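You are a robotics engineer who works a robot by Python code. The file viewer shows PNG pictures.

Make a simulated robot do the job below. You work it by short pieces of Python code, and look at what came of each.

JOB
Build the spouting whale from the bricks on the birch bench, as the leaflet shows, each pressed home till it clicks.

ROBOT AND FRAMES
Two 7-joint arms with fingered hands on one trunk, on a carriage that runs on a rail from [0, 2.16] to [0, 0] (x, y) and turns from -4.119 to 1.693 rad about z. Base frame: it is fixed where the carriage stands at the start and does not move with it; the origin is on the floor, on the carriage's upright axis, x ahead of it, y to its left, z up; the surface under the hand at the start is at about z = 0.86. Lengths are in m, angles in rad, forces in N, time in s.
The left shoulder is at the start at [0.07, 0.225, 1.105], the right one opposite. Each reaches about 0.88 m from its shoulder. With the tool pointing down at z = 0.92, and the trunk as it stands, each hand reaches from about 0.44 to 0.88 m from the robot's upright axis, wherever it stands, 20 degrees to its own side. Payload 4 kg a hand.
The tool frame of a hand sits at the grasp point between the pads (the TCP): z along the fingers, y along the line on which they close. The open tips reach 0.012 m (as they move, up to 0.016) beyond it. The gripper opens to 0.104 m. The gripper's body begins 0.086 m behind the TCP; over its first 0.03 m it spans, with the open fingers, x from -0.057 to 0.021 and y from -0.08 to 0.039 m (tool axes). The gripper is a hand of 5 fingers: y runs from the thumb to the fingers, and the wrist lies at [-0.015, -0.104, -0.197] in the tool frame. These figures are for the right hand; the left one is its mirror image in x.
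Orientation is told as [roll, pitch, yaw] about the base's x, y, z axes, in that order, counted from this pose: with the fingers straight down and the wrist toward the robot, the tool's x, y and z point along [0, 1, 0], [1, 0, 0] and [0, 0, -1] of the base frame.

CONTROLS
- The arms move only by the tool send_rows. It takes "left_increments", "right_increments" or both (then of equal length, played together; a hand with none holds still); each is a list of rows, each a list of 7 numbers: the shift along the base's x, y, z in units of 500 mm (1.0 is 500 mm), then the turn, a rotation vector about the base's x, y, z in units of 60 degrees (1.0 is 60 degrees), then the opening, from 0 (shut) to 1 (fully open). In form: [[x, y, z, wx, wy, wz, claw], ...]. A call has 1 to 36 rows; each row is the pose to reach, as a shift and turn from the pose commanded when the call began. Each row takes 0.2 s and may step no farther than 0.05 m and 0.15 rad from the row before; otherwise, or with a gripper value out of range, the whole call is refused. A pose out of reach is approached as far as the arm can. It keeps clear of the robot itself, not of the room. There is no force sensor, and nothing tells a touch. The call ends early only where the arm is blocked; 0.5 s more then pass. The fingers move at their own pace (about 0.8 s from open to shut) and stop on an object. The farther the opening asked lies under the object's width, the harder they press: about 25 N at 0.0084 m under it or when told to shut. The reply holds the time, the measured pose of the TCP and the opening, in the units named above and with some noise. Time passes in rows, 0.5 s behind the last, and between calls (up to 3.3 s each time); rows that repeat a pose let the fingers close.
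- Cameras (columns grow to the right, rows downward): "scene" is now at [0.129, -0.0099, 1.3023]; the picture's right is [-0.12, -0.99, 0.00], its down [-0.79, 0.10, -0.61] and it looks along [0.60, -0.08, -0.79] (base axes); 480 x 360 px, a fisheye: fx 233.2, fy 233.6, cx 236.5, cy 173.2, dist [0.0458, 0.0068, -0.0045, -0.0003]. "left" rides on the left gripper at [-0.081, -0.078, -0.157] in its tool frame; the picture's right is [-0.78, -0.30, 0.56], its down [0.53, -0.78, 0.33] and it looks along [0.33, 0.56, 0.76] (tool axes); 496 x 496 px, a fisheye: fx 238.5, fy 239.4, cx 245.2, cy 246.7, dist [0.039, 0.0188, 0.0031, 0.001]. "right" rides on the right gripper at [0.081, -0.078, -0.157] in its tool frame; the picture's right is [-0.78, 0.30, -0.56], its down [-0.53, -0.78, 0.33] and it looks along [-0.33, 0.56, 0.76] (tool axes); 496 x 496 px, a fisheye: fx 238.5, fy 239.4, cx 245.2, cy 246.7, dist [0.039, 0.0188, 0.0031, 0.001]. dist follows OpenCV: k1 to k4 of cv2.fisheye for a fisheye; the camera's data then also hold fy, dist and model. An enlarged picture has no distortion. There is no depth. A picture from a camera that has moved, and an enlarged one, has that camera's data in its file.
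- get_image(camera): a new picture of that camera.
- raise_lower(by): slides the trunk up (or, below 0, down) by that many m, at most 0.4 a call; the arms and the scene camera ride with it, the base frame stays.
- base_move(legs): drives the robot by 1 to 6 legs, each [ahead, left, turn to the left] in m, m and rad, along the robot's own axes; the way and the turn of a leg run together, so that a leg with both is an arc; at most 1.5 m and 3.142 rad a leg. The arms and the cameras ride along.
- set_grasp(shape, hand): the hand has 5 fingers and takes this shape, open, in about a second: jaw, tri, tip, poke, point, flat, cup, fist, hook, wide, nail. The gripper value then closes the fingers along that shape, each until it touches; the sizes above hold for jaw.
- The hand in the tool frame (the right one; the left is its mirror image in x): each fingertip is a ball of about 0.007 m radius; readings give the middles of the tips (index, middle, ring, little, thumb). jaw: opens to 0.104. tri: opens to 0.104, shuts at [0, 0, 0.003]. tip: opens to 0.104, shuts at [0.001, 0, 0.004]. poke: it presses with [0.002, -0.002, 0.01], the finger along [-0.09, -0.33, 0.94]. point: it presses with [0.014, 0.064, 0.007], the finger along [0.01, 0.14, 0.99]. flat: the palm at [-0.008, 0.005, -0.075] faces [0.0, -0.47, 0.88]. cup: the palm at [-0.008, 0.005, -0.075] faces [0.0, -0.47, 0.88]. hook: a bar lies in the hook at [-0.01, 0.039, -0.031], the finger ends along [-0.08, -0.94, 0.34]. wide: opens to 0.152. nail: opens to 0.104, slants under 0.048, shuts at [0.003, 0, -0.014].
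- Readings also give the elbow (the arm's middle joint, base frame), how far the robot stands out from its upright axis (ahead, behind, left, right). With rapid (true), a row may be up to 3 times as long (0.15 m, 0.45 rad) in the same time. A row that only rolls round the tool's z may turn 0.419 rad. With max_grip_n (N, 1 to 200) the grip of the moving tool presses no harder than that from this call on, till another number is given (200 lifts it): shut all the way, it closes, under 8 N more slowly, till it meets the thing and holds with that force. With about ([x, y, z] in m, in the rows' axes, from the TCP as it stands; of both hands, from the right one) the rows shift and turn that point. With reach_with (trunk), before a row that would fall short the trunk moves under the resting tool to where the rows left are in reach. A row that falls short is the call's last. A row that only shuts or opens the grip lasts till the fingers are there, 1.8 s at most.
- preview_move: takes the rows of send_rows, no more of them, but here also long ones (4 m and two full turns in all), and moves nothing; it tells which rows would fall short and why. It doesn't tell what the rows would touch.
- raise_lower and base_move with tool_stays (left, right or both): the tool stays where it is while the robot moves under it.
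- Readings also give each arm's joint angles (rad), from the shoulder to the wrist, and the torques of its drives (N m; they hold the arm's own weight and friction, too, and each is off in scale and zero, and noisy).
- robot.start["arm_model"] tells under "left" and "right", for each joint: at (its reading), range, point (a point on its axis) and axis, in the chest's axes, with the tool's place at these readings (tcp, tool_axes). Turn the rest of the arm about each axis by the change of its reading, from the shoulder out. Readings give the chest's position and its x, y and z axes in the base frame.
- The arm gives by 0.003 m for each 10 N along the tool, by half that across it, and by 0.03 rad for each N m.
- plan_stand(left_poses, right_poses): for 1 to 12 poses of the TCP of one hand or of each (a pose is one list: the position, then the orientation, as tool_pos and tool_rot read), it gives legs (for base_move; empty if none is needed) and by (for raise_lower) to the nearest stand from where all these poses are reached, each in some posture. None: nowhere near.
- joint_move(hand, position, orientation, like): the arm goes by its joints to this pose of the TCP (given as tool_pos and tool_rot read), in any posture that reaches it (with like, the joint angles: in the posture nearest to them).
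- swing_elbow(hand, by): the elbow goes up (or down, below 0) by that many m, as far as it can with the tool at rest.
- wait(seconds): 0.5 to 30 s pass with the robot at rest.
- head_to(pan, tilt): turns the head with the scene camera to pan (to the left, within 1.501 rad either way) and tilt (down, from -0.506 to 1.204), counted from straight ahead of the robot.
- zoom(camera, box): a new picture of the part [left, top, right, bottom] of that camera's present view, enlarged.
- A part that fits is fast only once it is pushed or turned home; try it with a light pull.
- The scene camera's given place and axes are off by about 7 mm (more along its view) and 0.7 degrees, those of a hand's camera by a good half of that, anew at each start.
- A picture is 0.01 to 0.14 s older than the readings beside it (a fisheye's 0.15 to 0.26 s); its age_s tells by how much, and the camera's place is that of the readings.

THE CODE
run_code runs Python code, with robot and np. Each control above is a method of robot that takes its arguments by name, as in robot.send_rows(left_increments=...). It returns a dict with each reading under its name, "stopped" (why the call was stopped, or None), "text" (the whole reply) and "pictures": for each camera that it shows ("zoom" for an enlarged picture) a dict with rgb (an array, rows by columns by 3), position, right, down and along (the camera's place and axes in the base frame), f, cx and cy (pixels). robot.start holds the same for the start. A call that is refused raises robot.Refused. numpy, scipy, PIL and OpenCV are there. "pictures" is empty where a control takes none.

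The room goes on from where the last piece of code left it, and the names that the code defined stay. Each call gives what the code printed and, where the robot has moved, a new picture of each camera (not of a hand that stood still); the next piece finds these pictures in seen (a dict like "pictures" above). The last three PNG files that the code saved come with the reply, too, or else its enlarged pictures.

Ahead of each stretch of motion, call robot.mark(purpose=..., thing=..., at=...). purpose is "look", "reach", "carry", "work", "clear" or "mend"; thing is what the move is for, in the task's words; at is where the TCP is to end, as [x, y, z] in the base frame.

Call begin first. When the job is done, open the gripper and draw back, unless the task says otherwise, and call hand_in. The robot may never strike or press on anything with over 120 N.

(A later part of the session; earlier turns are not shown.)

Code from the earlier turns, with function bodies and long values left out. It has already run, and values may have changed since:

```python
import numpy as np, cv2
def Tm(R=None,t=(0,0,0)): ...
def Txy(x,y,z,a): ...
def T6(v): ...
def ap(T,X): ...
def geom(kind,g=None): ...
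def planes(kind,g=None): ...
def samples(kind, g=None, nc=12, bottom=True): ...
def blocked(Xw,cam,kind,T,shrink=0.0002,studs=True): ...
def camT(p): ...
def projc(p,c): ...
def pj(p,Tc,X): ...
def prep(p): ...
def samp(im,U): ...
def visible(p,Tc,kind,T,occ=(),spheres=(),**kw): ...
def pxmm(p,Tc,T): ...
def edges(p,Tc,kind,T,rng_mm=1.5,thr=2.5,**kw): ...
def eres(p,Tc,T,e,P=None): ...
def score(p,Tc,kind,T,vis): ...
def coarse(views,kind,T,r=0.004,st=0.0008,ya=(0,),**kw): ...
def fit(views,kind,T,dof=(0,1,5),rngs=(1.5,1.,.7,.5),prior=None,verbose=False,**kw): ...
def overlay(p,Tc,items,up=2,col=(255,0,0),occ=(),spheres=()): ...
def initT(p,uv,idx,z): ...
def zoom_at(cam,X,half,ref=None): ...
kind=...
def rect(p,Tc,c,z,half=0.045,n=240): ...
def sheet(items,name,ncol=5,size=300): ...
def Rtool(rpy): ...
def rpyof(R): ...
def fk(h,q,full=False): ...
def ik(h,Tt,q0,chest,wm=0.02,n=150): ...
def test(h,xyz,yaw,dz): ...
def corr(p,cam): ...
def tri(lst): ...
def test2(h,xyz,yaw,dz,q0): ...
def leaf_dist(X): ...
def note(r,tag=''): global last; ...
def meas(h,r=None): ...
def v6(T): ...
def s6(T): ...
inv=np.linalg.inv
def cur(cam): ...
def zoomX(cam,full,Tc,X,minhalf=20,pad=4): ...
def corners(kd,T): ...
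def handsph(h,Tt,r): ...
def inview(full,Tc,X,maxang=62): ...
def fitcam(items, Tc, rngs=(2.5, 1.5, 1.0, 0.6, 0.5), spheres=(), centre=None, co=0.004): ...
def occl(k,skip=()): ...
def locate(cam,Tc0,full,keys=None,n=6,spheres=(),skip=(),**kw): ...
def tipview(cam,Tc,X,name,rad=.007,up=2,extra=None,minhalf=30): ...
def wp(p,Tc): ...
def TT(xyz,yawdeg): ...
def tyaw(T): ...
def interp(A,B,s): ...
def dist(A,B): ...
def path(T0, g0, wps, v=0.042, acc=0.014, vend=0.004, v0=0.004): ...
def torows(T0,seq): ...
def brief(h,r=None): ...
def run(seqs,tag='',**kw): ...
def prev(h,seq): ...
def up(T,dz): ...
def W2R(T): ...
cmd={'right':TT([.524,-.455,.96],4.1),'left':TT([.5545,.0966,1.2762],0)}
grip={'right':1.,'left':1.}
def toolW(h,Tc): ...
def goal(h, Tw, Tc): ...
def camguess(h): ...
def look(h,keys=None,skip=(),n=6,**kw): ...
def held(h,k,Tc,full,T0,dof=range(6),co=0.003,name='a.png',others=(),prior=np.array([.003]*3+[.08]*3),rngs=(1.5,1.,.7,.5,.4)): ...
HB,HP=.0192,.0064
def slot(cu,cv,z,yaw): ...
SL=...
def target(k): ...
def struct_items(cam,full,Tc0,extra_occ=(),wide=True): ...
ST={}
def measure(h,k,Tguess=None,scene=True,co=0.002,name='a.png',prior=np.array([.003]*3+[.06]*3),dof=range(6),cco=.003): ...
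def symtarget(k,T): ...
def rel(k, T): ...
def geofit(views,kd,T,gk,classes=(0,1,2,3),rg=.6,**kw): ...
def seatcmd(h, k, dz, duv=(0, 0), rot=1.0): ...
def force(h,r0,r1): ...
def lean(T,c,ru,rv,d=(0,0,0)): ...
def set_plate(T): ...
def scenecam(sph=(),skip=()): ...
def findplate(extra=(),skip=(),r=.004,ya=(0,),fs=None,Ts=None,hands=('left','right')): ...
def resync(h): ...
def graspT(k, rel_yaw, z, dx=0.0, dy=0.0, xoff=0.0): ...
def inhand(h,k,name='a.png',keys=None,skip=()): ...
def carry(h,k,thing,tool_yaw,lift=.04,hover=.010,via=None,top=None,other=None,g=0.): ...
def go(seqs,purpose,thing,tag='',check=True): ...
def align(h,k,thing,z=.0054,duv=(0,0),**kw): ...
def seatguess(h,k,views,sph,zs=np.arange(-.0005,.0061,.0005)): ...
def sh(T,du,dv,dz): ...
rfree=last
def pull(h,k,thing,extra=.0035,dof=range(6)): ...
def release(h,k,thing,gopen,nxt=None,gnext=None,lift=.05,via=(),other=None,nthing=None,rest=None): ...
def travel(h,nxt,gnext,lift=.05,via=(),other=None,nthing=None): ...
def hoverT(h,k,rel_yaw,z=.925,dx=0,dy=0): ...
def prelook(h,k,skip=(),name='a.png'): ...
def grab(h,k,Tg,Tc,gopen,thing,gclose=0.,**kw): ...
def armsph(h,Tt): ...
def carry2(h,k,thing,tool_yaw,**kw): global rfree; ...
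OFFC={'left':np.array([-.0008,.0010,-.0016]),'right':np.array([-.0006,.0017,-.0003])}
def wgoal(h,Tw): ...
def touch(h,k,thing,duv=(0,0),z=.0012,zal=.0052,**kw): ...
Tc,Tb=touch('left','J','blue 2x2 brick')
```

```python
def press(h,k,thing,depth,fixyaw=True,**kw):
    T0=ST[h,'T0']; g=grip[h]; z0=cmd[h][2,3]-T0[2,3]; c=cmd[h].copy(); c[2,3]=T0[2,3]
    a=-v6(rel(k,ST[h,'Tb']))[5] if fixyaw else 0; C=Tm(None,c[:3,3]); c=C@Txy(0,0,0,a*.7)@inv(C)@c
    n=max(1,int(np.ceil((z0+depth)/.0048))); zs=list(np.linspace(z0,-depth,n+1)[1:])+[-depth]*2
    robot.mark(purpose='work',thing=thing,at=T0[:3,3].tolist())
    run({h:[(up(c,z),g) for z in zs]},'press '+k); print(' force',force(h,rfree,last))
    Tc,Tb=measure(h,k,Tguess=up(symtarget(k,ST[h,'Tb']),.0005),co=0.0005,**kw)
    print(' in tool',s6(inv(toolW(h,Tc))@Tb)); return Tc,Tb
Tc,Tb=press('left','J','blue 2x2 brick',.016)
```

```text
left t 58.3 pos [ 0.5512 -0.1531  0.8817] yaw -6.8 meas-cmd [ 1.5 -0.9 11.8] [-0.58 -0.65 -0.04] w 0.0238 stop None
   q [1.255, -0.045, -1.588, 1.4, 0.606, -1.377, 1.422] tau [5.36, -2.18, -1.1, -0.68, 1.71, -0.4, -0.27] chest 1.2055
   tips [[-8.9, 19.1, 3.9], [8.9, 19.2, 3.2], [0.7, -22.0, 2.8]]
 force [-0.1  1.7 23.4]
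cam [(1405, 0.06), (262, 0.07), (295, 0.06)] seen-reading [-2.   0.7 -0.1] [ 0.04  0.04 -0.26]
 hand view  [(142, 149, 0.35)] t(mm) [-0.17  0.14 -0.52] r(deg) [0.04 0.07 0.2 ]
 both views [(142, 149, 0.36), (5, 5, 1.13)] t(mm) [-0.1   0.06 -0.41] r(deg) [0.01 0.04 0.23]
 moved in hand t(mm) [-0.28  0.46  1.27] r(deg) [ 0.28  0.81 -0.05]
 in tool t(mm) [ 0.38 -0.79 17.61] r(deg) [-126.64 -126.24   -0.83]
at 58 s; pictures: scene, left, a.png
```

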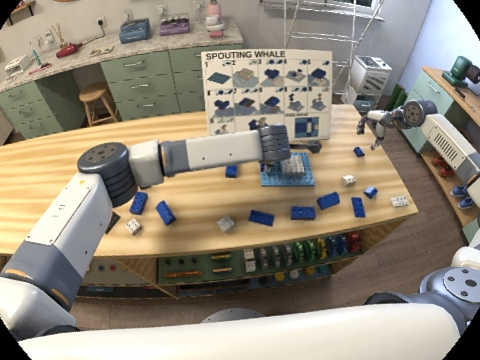

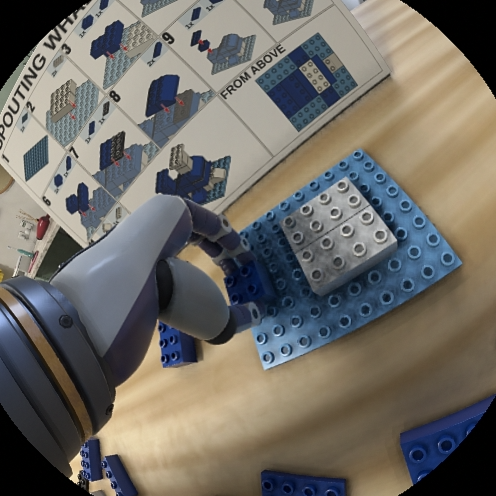

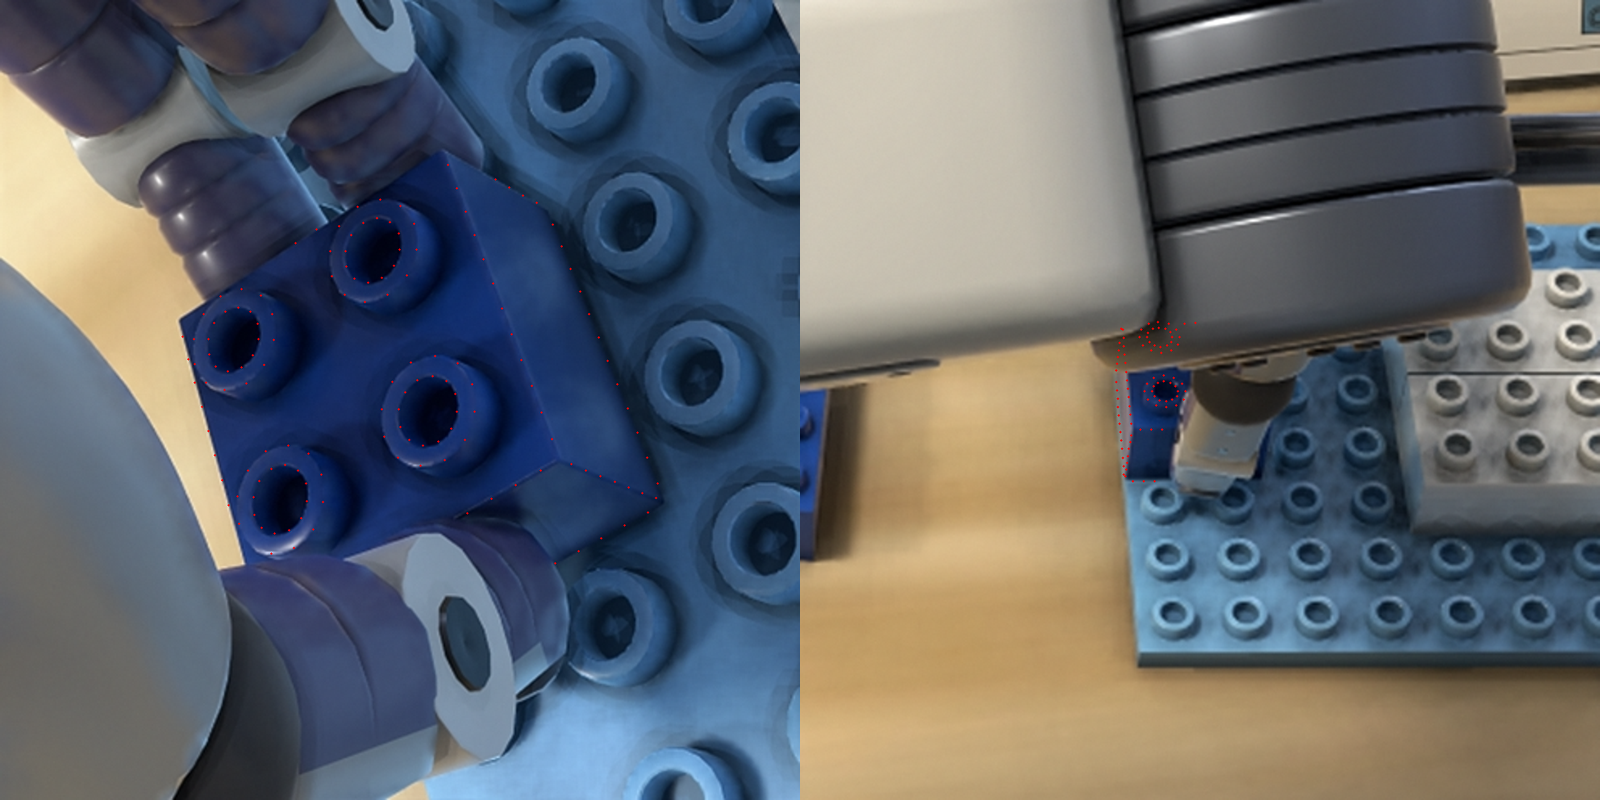

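```python
def seated(k,T,tol=.0005):
    v=v6(rel(k,T)); a,b,h,prof,st=geom(kind[k]); t=symtarget(k,T); dz=(ap(T,[(x,y,0) for x in(-a,a) for y in(-b,b)])-t[:3,3])@t[:3,2]
    print(' corner heights',np.round(dz*1000,2)); return dz.max()<tol and np.hypot(v[0],v[1])<.0008
Tc,Tb=pull('left','J','blue 2x2 brick')
if seated('J',Tb):
    release('left','J','blue 2x2 brick',.46,hoverT('left','I',0),.8,lift=.045,nthing='blue 2x4 brick')
    p,Ts=findplate(r=.006)
    Tc=prelook('left','I',name='b.png')
```

```text
left t 59.6 pos [ 0.5508 -0.1526  0.8856] yaw -6.9 meas-cmd [ 1.1 -0.4 -0.6] [-0.12 -0.13 -0.09] w 0.0232 stop None
   q [1.262, -0.042, -1.58, 1.41, 0.618, -1.395, 1.415] tau [17.04, -4.09, 7.21, 1.84, -0.71, -0.01, -0.07] chest 1.2044
   tips [[-8.9, 19.1, 3.9], [9.3, 19.8, 3.8], [0.7, -22.0, 2.8]]
 rose 3.9 force [ 0.6  0.1 -1.7]
cam [(1414, 0.06), (264, 0.06), (297, 0.05)] seen-reading [-1.4  0.4 -2.6] [-0.33  0.17 -0.27]
 hand view  [(144, 150, 0.26)] t(mm) [-0.15  0.18 -0.46] r(deg) [0.11 0.06 0.12]
 both views [(145, 151, 0.24), (11, 11, 1.02)] t(mm) [-0.08  0.1  -0.34] r(deg) [0.08 0.03 0.12]
 moved in hand t(mm) [ 0.12 -0.19 -1.29] r(deg) [-0.03 -0.74 -0.03]
 corner heights [-0.37 -0.35 -0.32 -0.31]
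left t 61.3 pos [ 0.5502 -0.153   0.8826] yaw -6.9 meas-cmd [ 0.5 -0.8 -0.1] [-0.12 -0.13 -0.09] w 0.0489 stop None
   q [1.257, -0.044, -1.583, 1.407, 0.613, -1.391, 1.415] tau [16.04, -5.38, 7.39, 1.7, -0.75, 0.07, -0.08] chest 1.2045
   tips [[-9.3, 31.0, 4.5], [9.3, 32.2, 3.5], [0.0, -32.5, 2.9]]
left t 63.1 pos [ 0.5622 -0.0525  0.9271] yaw -11.7 meas-cmd [1.7 0.3 0.5] [-0.28 -0.23  0.11] w 0.084 stop None
   q [1.307, 0.271, -1.508, 1.693, 0.703, -1.368, 1.265] tau [16.0, -3.83, 7.38, 1.51, -0.59, 0.01, 0.0] chest 1.2074
   tips [[-9.6, 48.1, 3.7], [9.4, 47.9, 4.3], [-0.5, -49.2, 3.1]]
plate moved t(mm) [-1.01  0.06  0.  ] r(deg) [0.   0.   0.15] [(1545, 1558, 0.16)] [ 0.541  -0.2147  0.858 ] -96.97
cam {'L': (308, np.float64(0.06)), 'I': (301, np.float64(0.05)), 'K': (165, np.float64(0.07)), 'E': (180, np.float64(0.07)), 'C': (161, np.float64(0.08))}
  seen-reading [-2.1  0.5 -0.7] [-0.01 -0.17 -0.15]  seen-cmd [-0.3  0.7 -0.5]
 part I [(302, 320, 0.25)] t(mm) [0.   0.04 0.  ] r(deg) [ 0.    0.   -0.07]
at 64 s; pictures: scene, left, a.png, b.png
```

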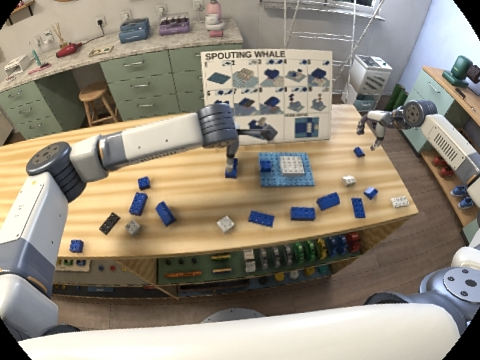

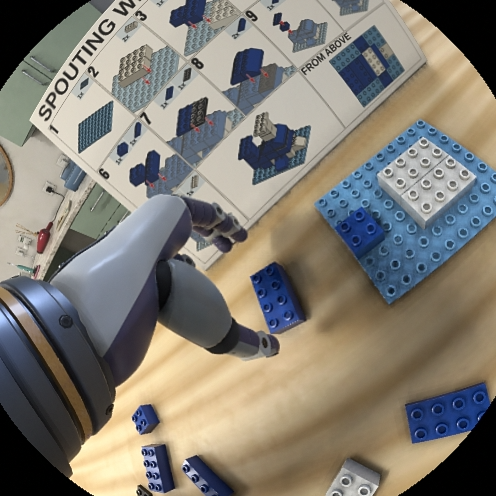

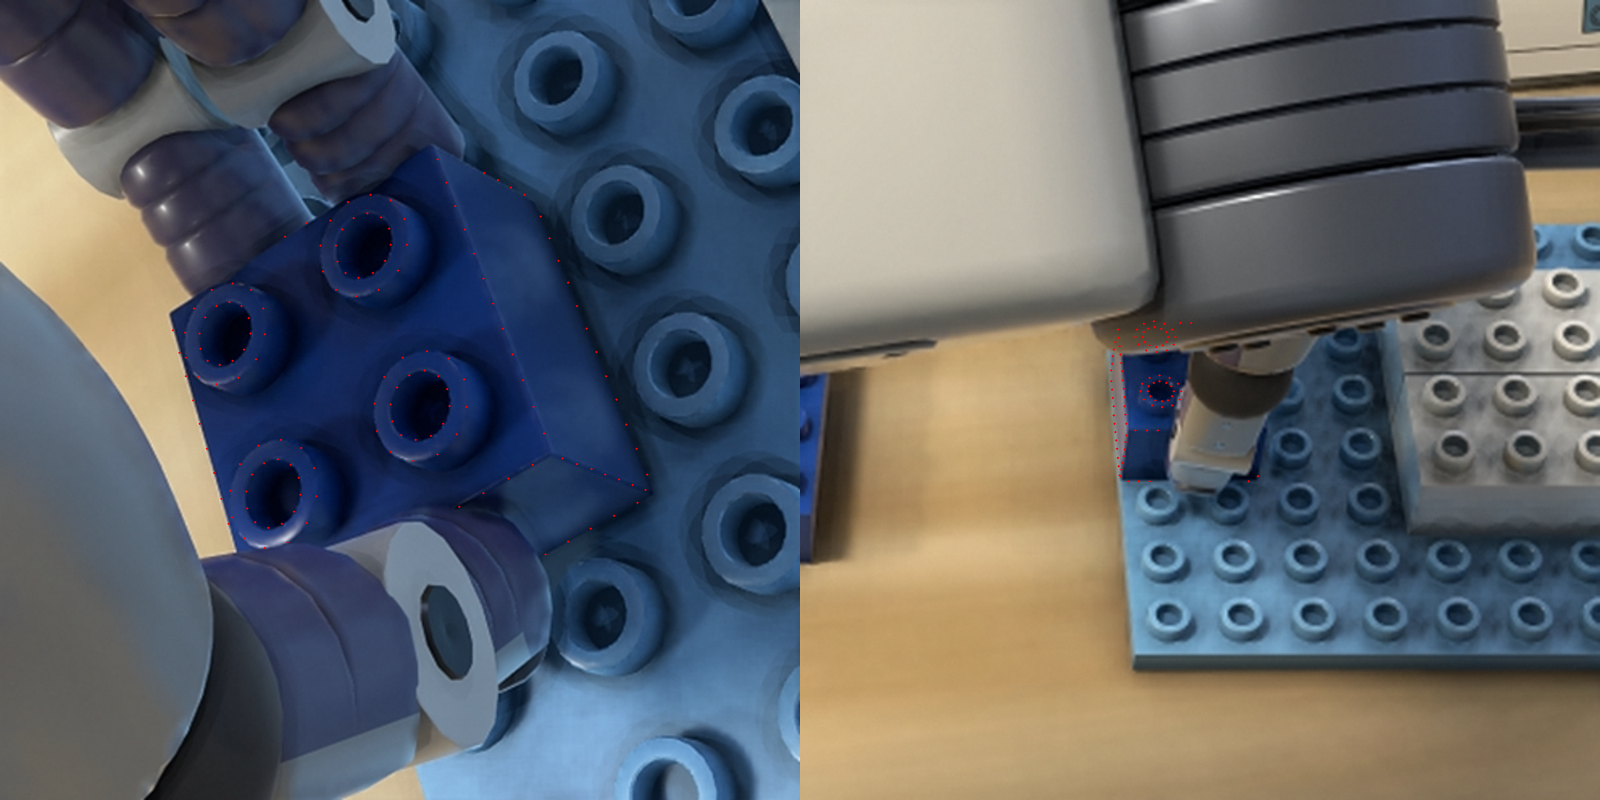

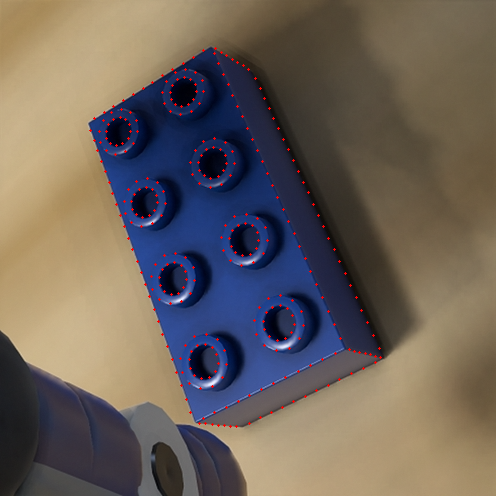

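```python
SL['I']=slot(2.5,3.5,0,90); SL['M']=slot(6.5,3.5,HB,90); SL['D']=slot(4.5,3.5,HB,90)
grab('left','I',graspT('I',0,.0215,dx=.001,xoff=.0002),Tc,.78,'blue 2x4 brick')
inhand('left','I',name='b.png')
if .05<last['left_gripper_width']<.066:
    carry2('left','I','blue 2x4 brick',-7,lift=.045,hover=.024)
    Tc,Tb=measure('left','I')
```

```text
left t 66.3 pos [ 0.5607 -0.0528  0.88  ] yaw -11.7 meas-cmd [-0.3  0.  -0. ] [ 0.12 -0.08  0.26] w 0.0593 stop None
   q [1.243, 0.253, -1.56, 1.635, 0.637, -1.306, 1.281] tau [15.93, -3.37, 7.02, 1.12, -0.61, 0.09, -0.08] chest 1.2076
   tips [[-8.8, 34.6, 4.1], [8.9, 34.1, 4.4], [0.5, -39.6, 2.8]]
cam {'L': (267, np.float64(0.06)), 'PL': (1453, np.float64(0.11)), 'C': (129, np.float64(0.1)), 'D': (283, np.float64(0.16))}
  seen-reading [-0.2  0.2 -1.7] [ 0.08  0.04 -0.12]  seen-cmd [-0.4  0.2 -1.8]
held I [(253, 270, 0.25)] pos [ 0.5566 -0.0512  0.8577] rpy [  0.13  -0.16 -11.55]
 in tool t(mm) [ 0.49 -4.07 20.64] r(deg) [127.2  126.63  -0.3 ]  moved t(mm) [-3.18 -0.09 -0.34] r(deg) [ 0.14 -0.16  0.38]
hover [ 0.5498 -0.185   0.9106] [ 0.2  0.5 -7.2]
left t 68.3 pos [ 0.55   -0.1874  0.9102] yaw -7.3 meas-cmd [ 0.2 -2.4 -0.4] [ 0.04 -0.22 -0.1 ] w 0.0529 stop None
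   q [1.292, -0.147, -1.541, 1.304, 0.66, -1.422, 1.368] tau [15.88, -4.4, 6.34, 1.39, -0.76, 0.08, 0.05] chest 1.2061
   tips [[-8.3, 32.7, 4.3], [8.5, 33.1, 4.8], [-0.3, -38.7, 2.2]]
cam [(1171, 0.08), (284, 0.09), (305, 0.1), (3, 0.08)] seen-reading [-1.1  2.7 -1.7] [-0.02  0.08 -0.02]
 hand view  [(245, 266, 0.17)] t(mm) [ 0.87  0.77 24.21] r(deg) [ 0.01 -0.09  0.6 ]
 both views [(245, 266, 0.15), (83, 85, 0.32)] t(mm) [ 0.88  0.69 24.3 ] r(deg) [-0.13  0.01  0.63]
 moved in hand t(mm) [ 0.91 -0.27  0.77] r(deg) [-0.02  0.27  0.75]
at 69 s; pictures: scene, left, b.png, a.png
```

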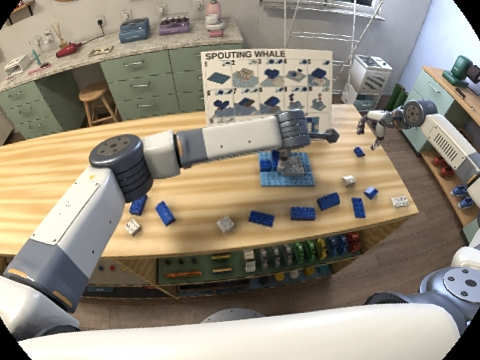

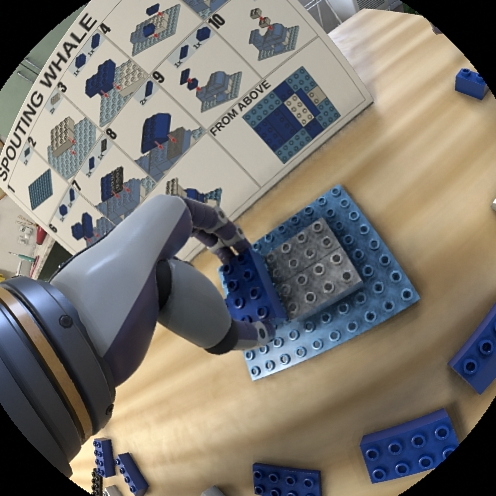

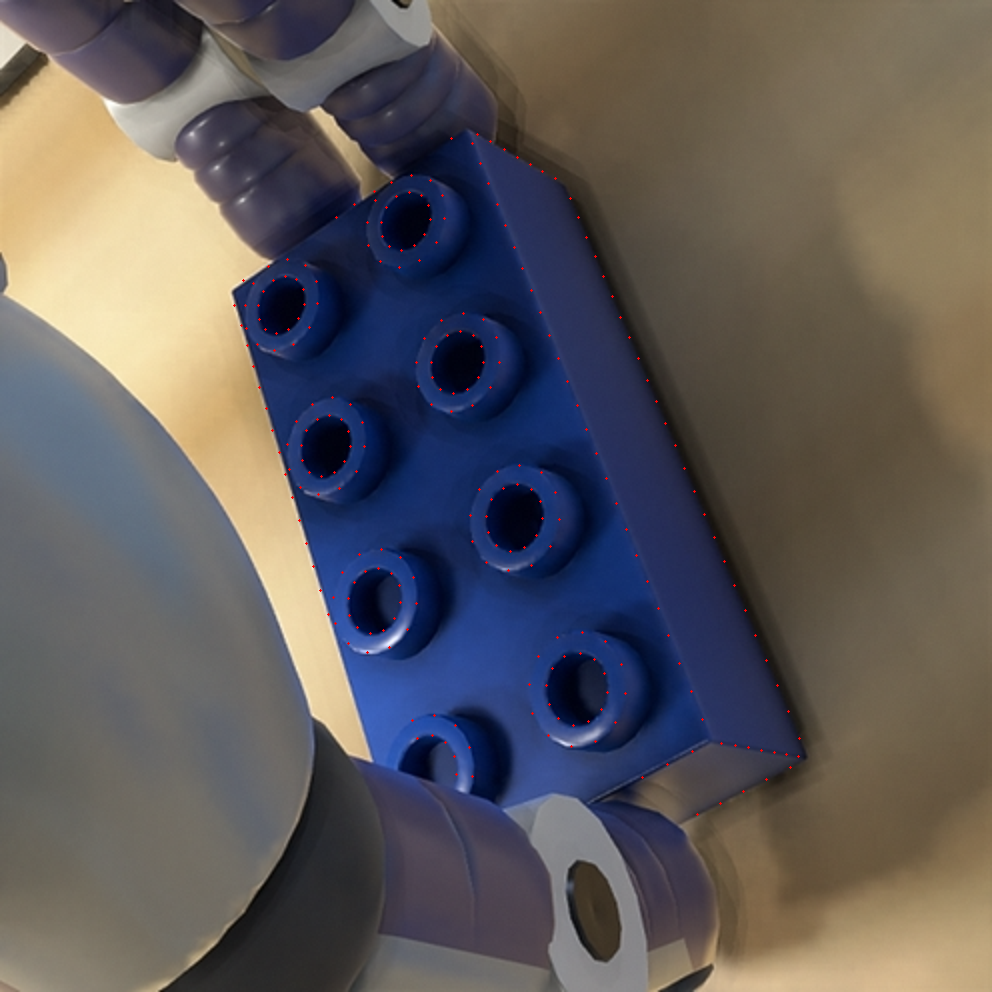

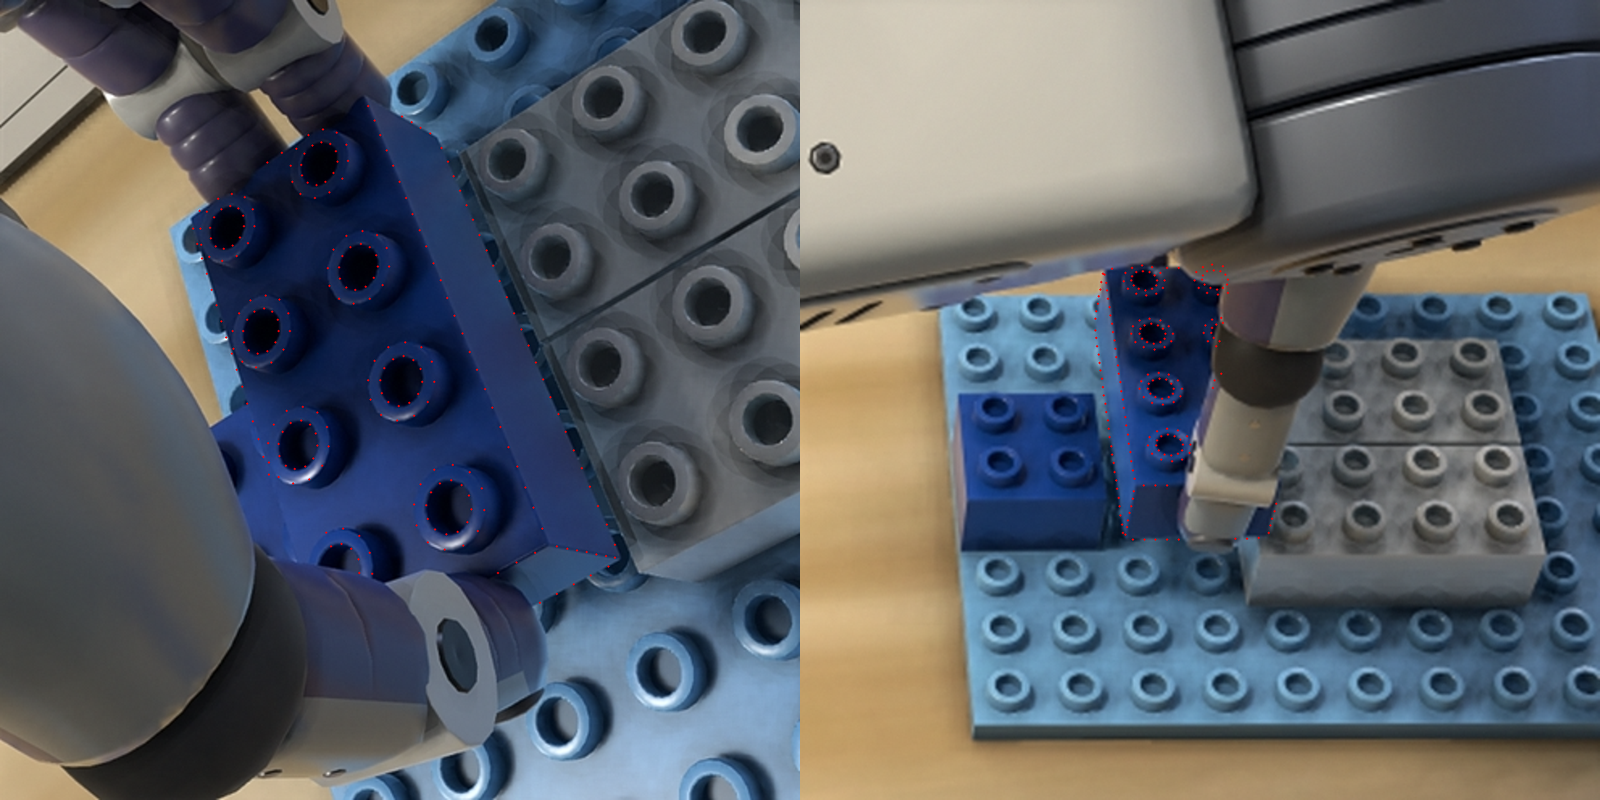

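```python
Tc,Tb=touch('left','I','blue 2x4 brick',z=.0160,zal=.0208)
```

```text
left t 69.9 pos [ 0.5493 -0.1838  0.9006] yaw -7.8 meas-cmd [ 0.1  0.3 -1.7] [0.13 0.02 0.07] w 0.0528 stop None
   q [1.278, -0.14, -1.55, 1.304, 0.649, -1.405, 1.365] tau [16.17, -4.87, 6.24, 2.13, -0.8, 0.05, -0.09] chest 1.2061
   tips [[-8.2, 33.3, 3.4], [8.5, 33.1, 4.8], [0.2, -39.2, 3.1]]
 force [-0.3 -0.4 -1.2]
cam [(1130, 0.08), (292, 0.08), (315, 0.1), (9, 0.14)] seen-reading [-1.  -0.2 -1.2] [0.06 0.07 0.12]
 hand view  [(218, 240, 0.21)] t(mm) [-0.11  0.51 15.2 ] r(deg) [-0.08 -0.16 -0.68]
 both views [(218, 240, 0.21), (58, 63, 0.42)] t(mm) [-0.07  0.41 15.32] r(deg) [-0.21 -0.12 -0.64]
 moved in hand t(mm) [ 0.14  0.47 -0.01] r(deg) [-0.16  0.07 -0.89]
at 70 s; pictures: scene, left, a.png
```

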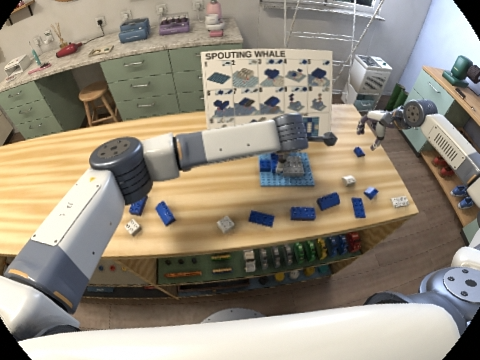

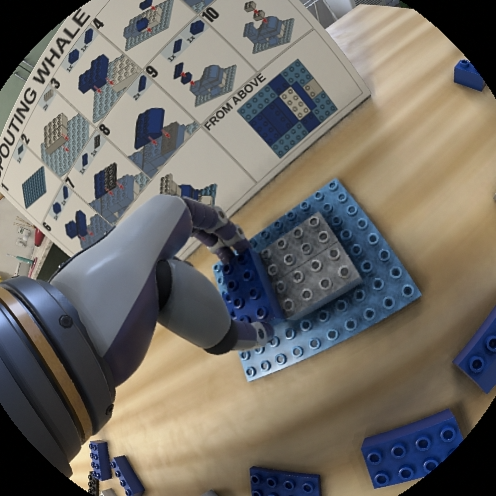

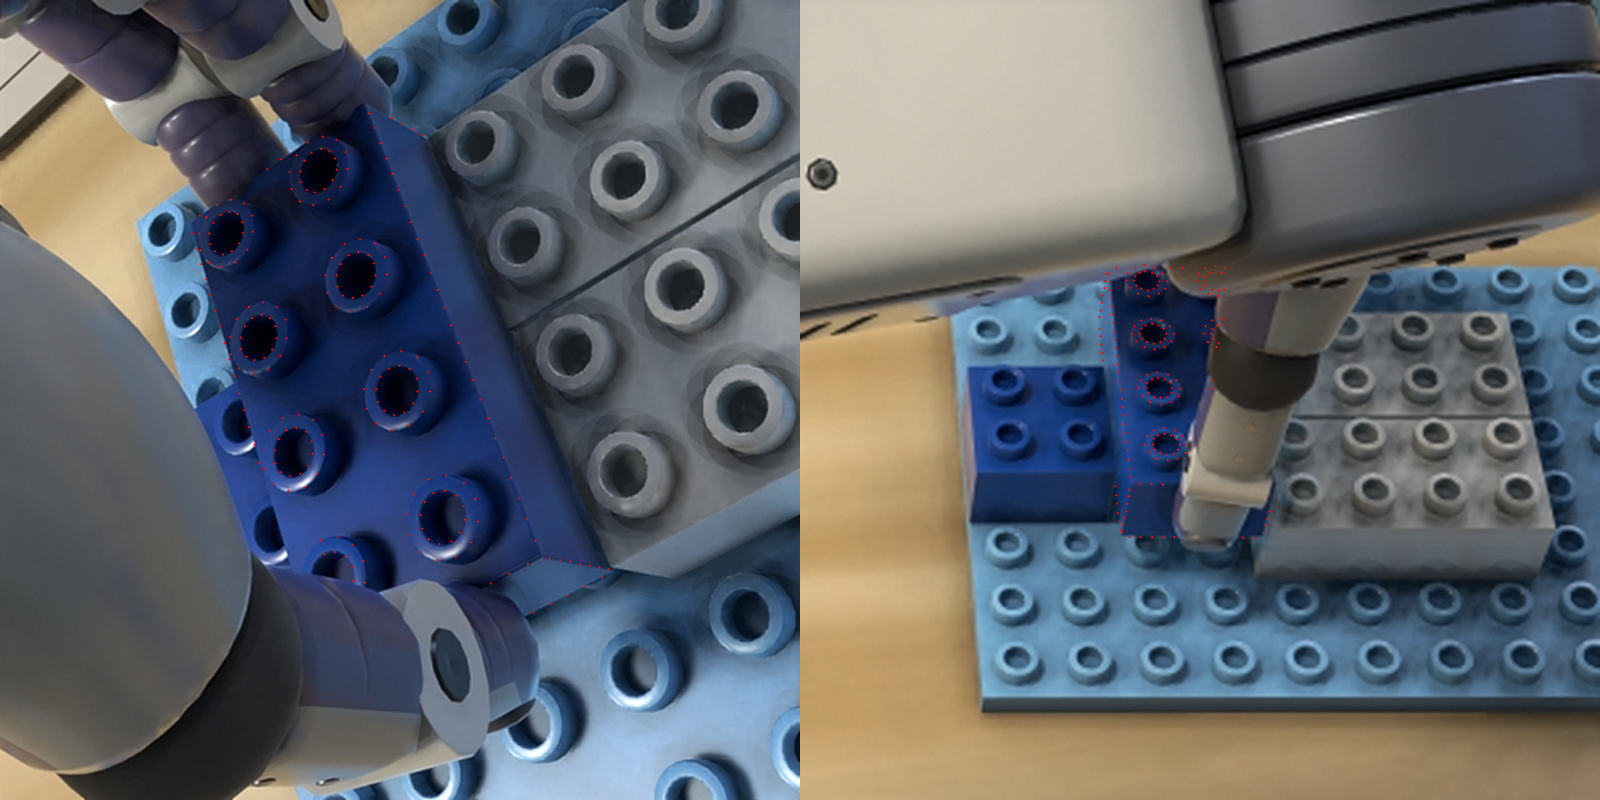

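```python
Tc,Tb=touch('left','I','blue 2x4 brick',zal=.006)
```

```text
left t 71.4 pos [ 0.5481 -0.1845  0.8884] yaw -7.3 meas-cmd [-0.6 -0.4  0.2] [ 0.08  0.18 -0.11] w 0.0528 stop None
   q [1.267, -0.141, -1.578, 1.293, 0.641, -1.386, 1.389] tau [14.47, -5.23, 5.86, 0.75, -0.61, 0.02, -0.1] chest 1.2081
   tips [[-8.2, 33.3, 3.4], [8.5, 33.1, 4.8], [0.4, -39.1, 2.9]]
 force [ 1.5 -0.5  0.9]
cam [(1084, 0.08), (291, 0.08), (318, 0.08), (13, 0.19)] seen-reading [-0.3  0.5 -0.7] [-0.14 -0.01  0.24]
 hand view  [(210, 236, 0.22)] t(mm) [-0.18 -0.03  3.23] r(deg) [-0.04 -0.05  0.  ]
 both views [(211, 236, 0.2), (57, 58, 0.35)] t(mm) [-0.12 -0.14  3.37] r(deg) [-0.18 -0.04  0.05]
 moved in hand t(mm) [0.04 0.08 0.07] r(deg) [0.1  0.03 0.05]
at 72 s; pictures: scene, left, a.png
```

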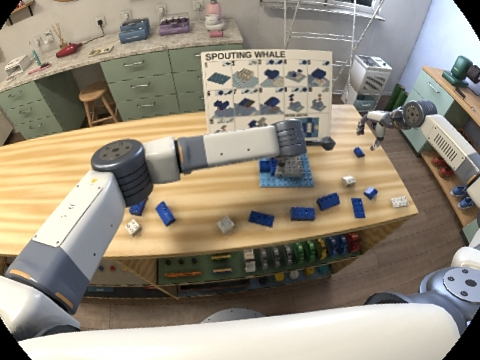

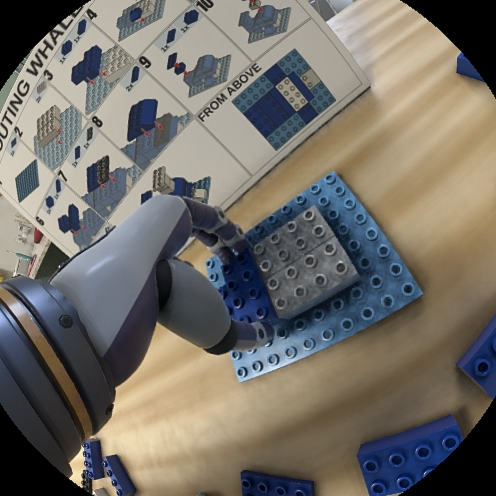

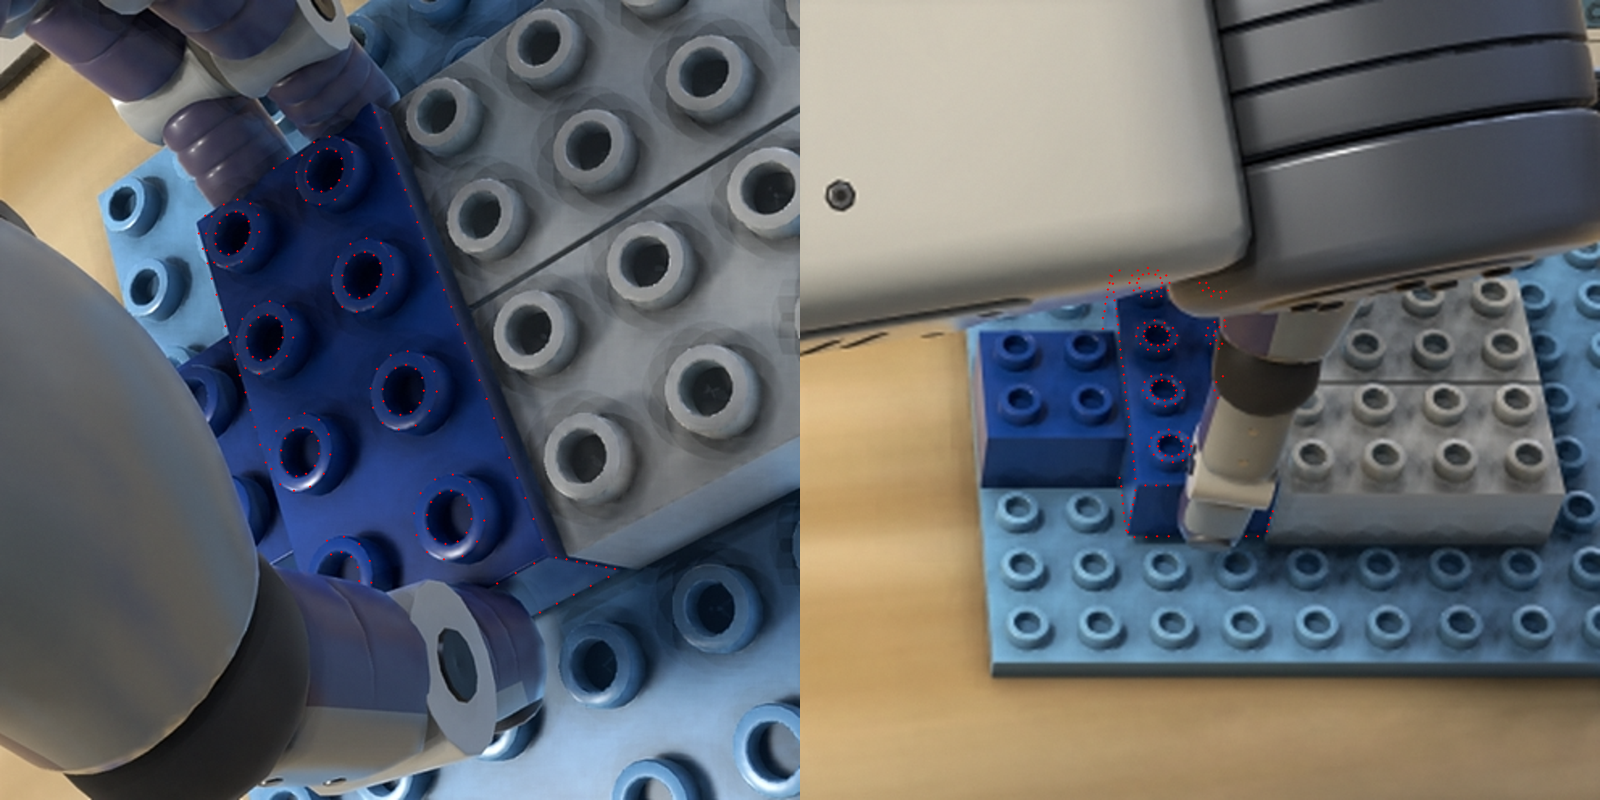

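```python
Tc,Tb=press('left','I','blue 2x4 brick',.022); print(seated('I',Tb))
```

```text
left t 73.4 pos [ 0.5509 -0.1857  0.8819] yaw -7.3 meas-cmd [ 2.2 -1.6 16.9] [-0.35 -0.46 -0.02] w 0.0524 stop None
   q [1.248, -0.148, -1.581, 1.269, 0.618, -1.361, 1.389] tau [1.91, -2.43, -2.57, -0.8, 2.53, -0.19, -0.31] chest 1.2075
   tips [[-8.7, 32.6, 3.4], [8.4, 31.9, 2.8], [0.9, -39.5, 2.7]]
 force [ 0.5  2.8 30. ]
cam [(1059, 0.08), (289, 0.07), (316, 0.07), (10, 0.17)] seen-reading [-2.2  0.8 -1.2] [-0.14  0.02  0.16]
 hand view  [(202, 221, 0.27)] t(mm) [ 0.07 -0.21 -0.05] r(deg) [-0.11  0.04 -0.14]
 both views [(201, 220, 0.28), (45, 46, 0.43)] t(mm) [ 0.02 -0.23 -0.06] r(deg) [-0.21  0.1  -0.14]
 moved in hand t(mm) [-1.39  0.69  3.5 ] r(deg) [ 0.48  0.69 -0.17]
 in tool t(mm) [ 1.49 -4.39 16.31] r(deg) [-126.91 -126.91   -0.41]
 corner heights [ 0.02  0.08 -0.2  -0.15]
True
at 73 s; pictures: scene, left, a.png
```

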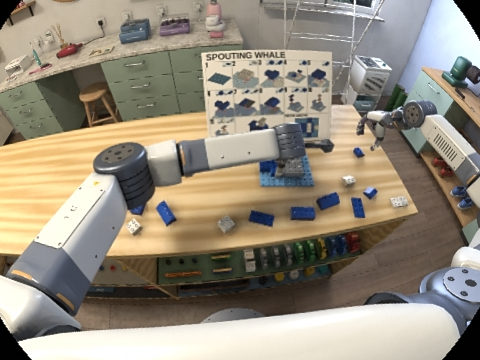

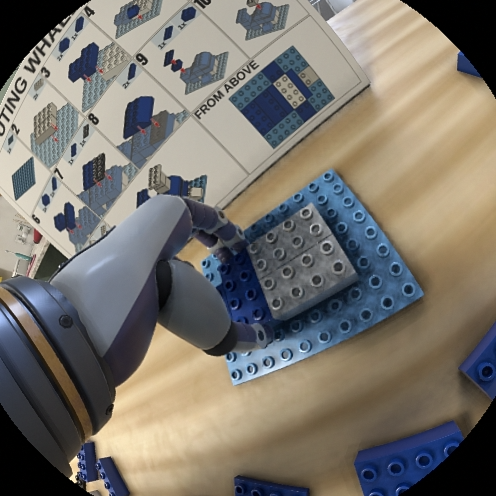

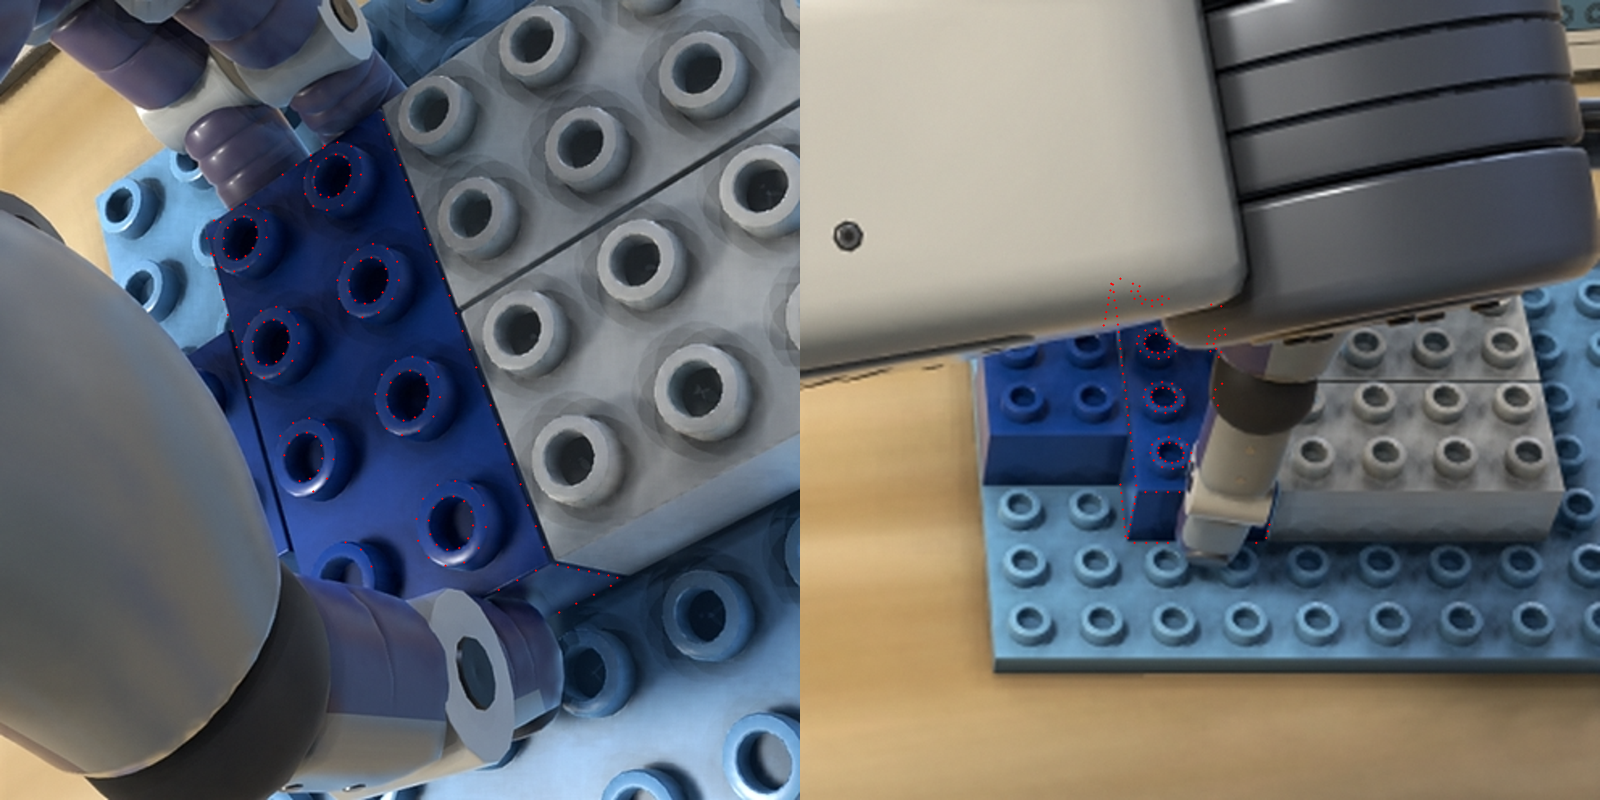

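```python
Tc,Tb=pull('left','I','blue 2x4 brick')
if seated('I',Tb):
    release('left','I','blue 2x4 brick',.76,hoverT('left','D',-90),.5,lift=.055,nthing='blue 2x4 brick')
    robot.mark(purpose='reach',thing='blue 2x2 slope',at=cmd['right'][:3,3].tolist())
    r=note(robot.set_grasp(shape='tip',hand='right')); grip['right']=1.; brief('right'); print(r['right_fingertips'])
    p,Ts=findplate(r=.006)
    Tc=prelook('right','O',name='b.png')
```

```text
left t 74.7 pos [ 0.5493 -0.1836  0.8857] yaw -7.4 meas-cmd [ 0.6  0.5 -0.7] [ 0.13  0.11 -0.14] w 0.0524 stop None
   q [1.255, -0.143, -1.571, 1.288, 0.628, -1.386, 1.382] tau [16.97, -5.69, 7.63, 1.26, -0.59, 0.12, -0.08] chest 1.2083
   tips [[-8.8, 31.5, 2.8], [8.4, 31.9, 2.8], [0.9, -39.5, 2.7]]
 rose 3.8 force [ 0.9 -0.3 -2.7]
cam [(1075, 0.07), (291, 0.07), (320, 0.07), (19, 0.16)] seen-reading [-0.8 -0.8 -3.5] [-0.85 -0.64  0.31]
 hand view  [(209, 227, 0.21)] t(mm) [-0.16 -0.05 -0.32] r(deg) [-0.07  0.19 -0.18]
 both views [(208, 227, 0.25), (56, 57, 0.45)] t(mm) [-0.05 -0.24 -0.09] r(deg) [-0.28  0.24 -0.11]
 moved in hand t(mm) [ 0.27 -0.33 -1.56] r(deg) [ 0.36  0.19 -0.01]
 corner heights [ 0.    0.13 -0.32 -0.19]
left t 76.2 pos [ 0.5498 -0.1842  0.8826] yaw -7.3 meas-cmd [ 1.1 -0.1 -0.3] [ 0.03  0.18 -0.08] w 0.0788 stop None
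   q [1.25, -0.145, -1.573, 1.279, 0.625, -1.379, 1.381] tau [14.9, -5.22, 6.53, 2.17, -0.7, -0.05, -0.1] chest 1.2084
   tips [[-8.9, 46.3, 3.5], [9.0, 45.7, 3.3], [-0.1, -47.5, 3.1]]
left t 80.3 pos [0.4692 0.2209 0.9252] yaw -104.7 meas-cmd [ 2.5 -0.5 -1.4] [-0.27 -0.11 -0.09] w 0.0526 stop None
   q [1.288, 1.04, -1.44, 1.738, 2.03, -1.234, -1.267] tau [12.53, 0.25, 7.65, 0.74, 0.83, -0.04, 0.02] chest 1.203
   tips [[-9.5, 32.9, 4.0], [8.5, 32.7, 3.6], [0.3, -33.9, 3.0]]
right t 81.7 pos [ 0.5785 -0.4985  0.9301] yaw 7.4 meas-cmd [1.6 1.2 0.1] [ 0.06  0.01 -0.13] w 0.104 stop None
   q [0.812, 1.293, -0.843, 1.489, 1.388, -0.899, -0.005] tau [12.11, 11.29, 7.71, 0.65, -0.08, 0.79, 0.08] chest 1.203
   tips [[1.6, 57.8, 3.4], [-9.2, -3.8, -45.3], [0.2, -59.7, 1.8]]
[[0.0016, 0.0578, 0.0034], [-0.0092, -0.0038, -0.0453], [-0.025, -0.0069, -0.0548], [-0.036, -0.0075, -0.0622], [0.0002, -0.0597, 0.0018]]
plate moved t(mm) [-1.48 -0.31  0.  ] r(deg) [ 0.    0.   -0.23] [(1334, 1344, 0.15)] [ 0.5409 -0.2132  0.858 ] -97.2
cam {'Q': (146, np.float64(0.05)), 'R': (136, np.float64(0.06)), 'O': (147, np.float64(0.07))}
  seen-reading [-0.7  1.  -0.7] [ 0.17 -0.   -0.  ]  seen-cmd [ 0.9  2.2 -0.6]
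 part O [(148, 152, 0.57)] t(mm) [-0.01 -0.02  0.  ] r(deg) [0.   0.   0.01]
at 82 s; pictures: scene, right, left, a.png, b.png
```

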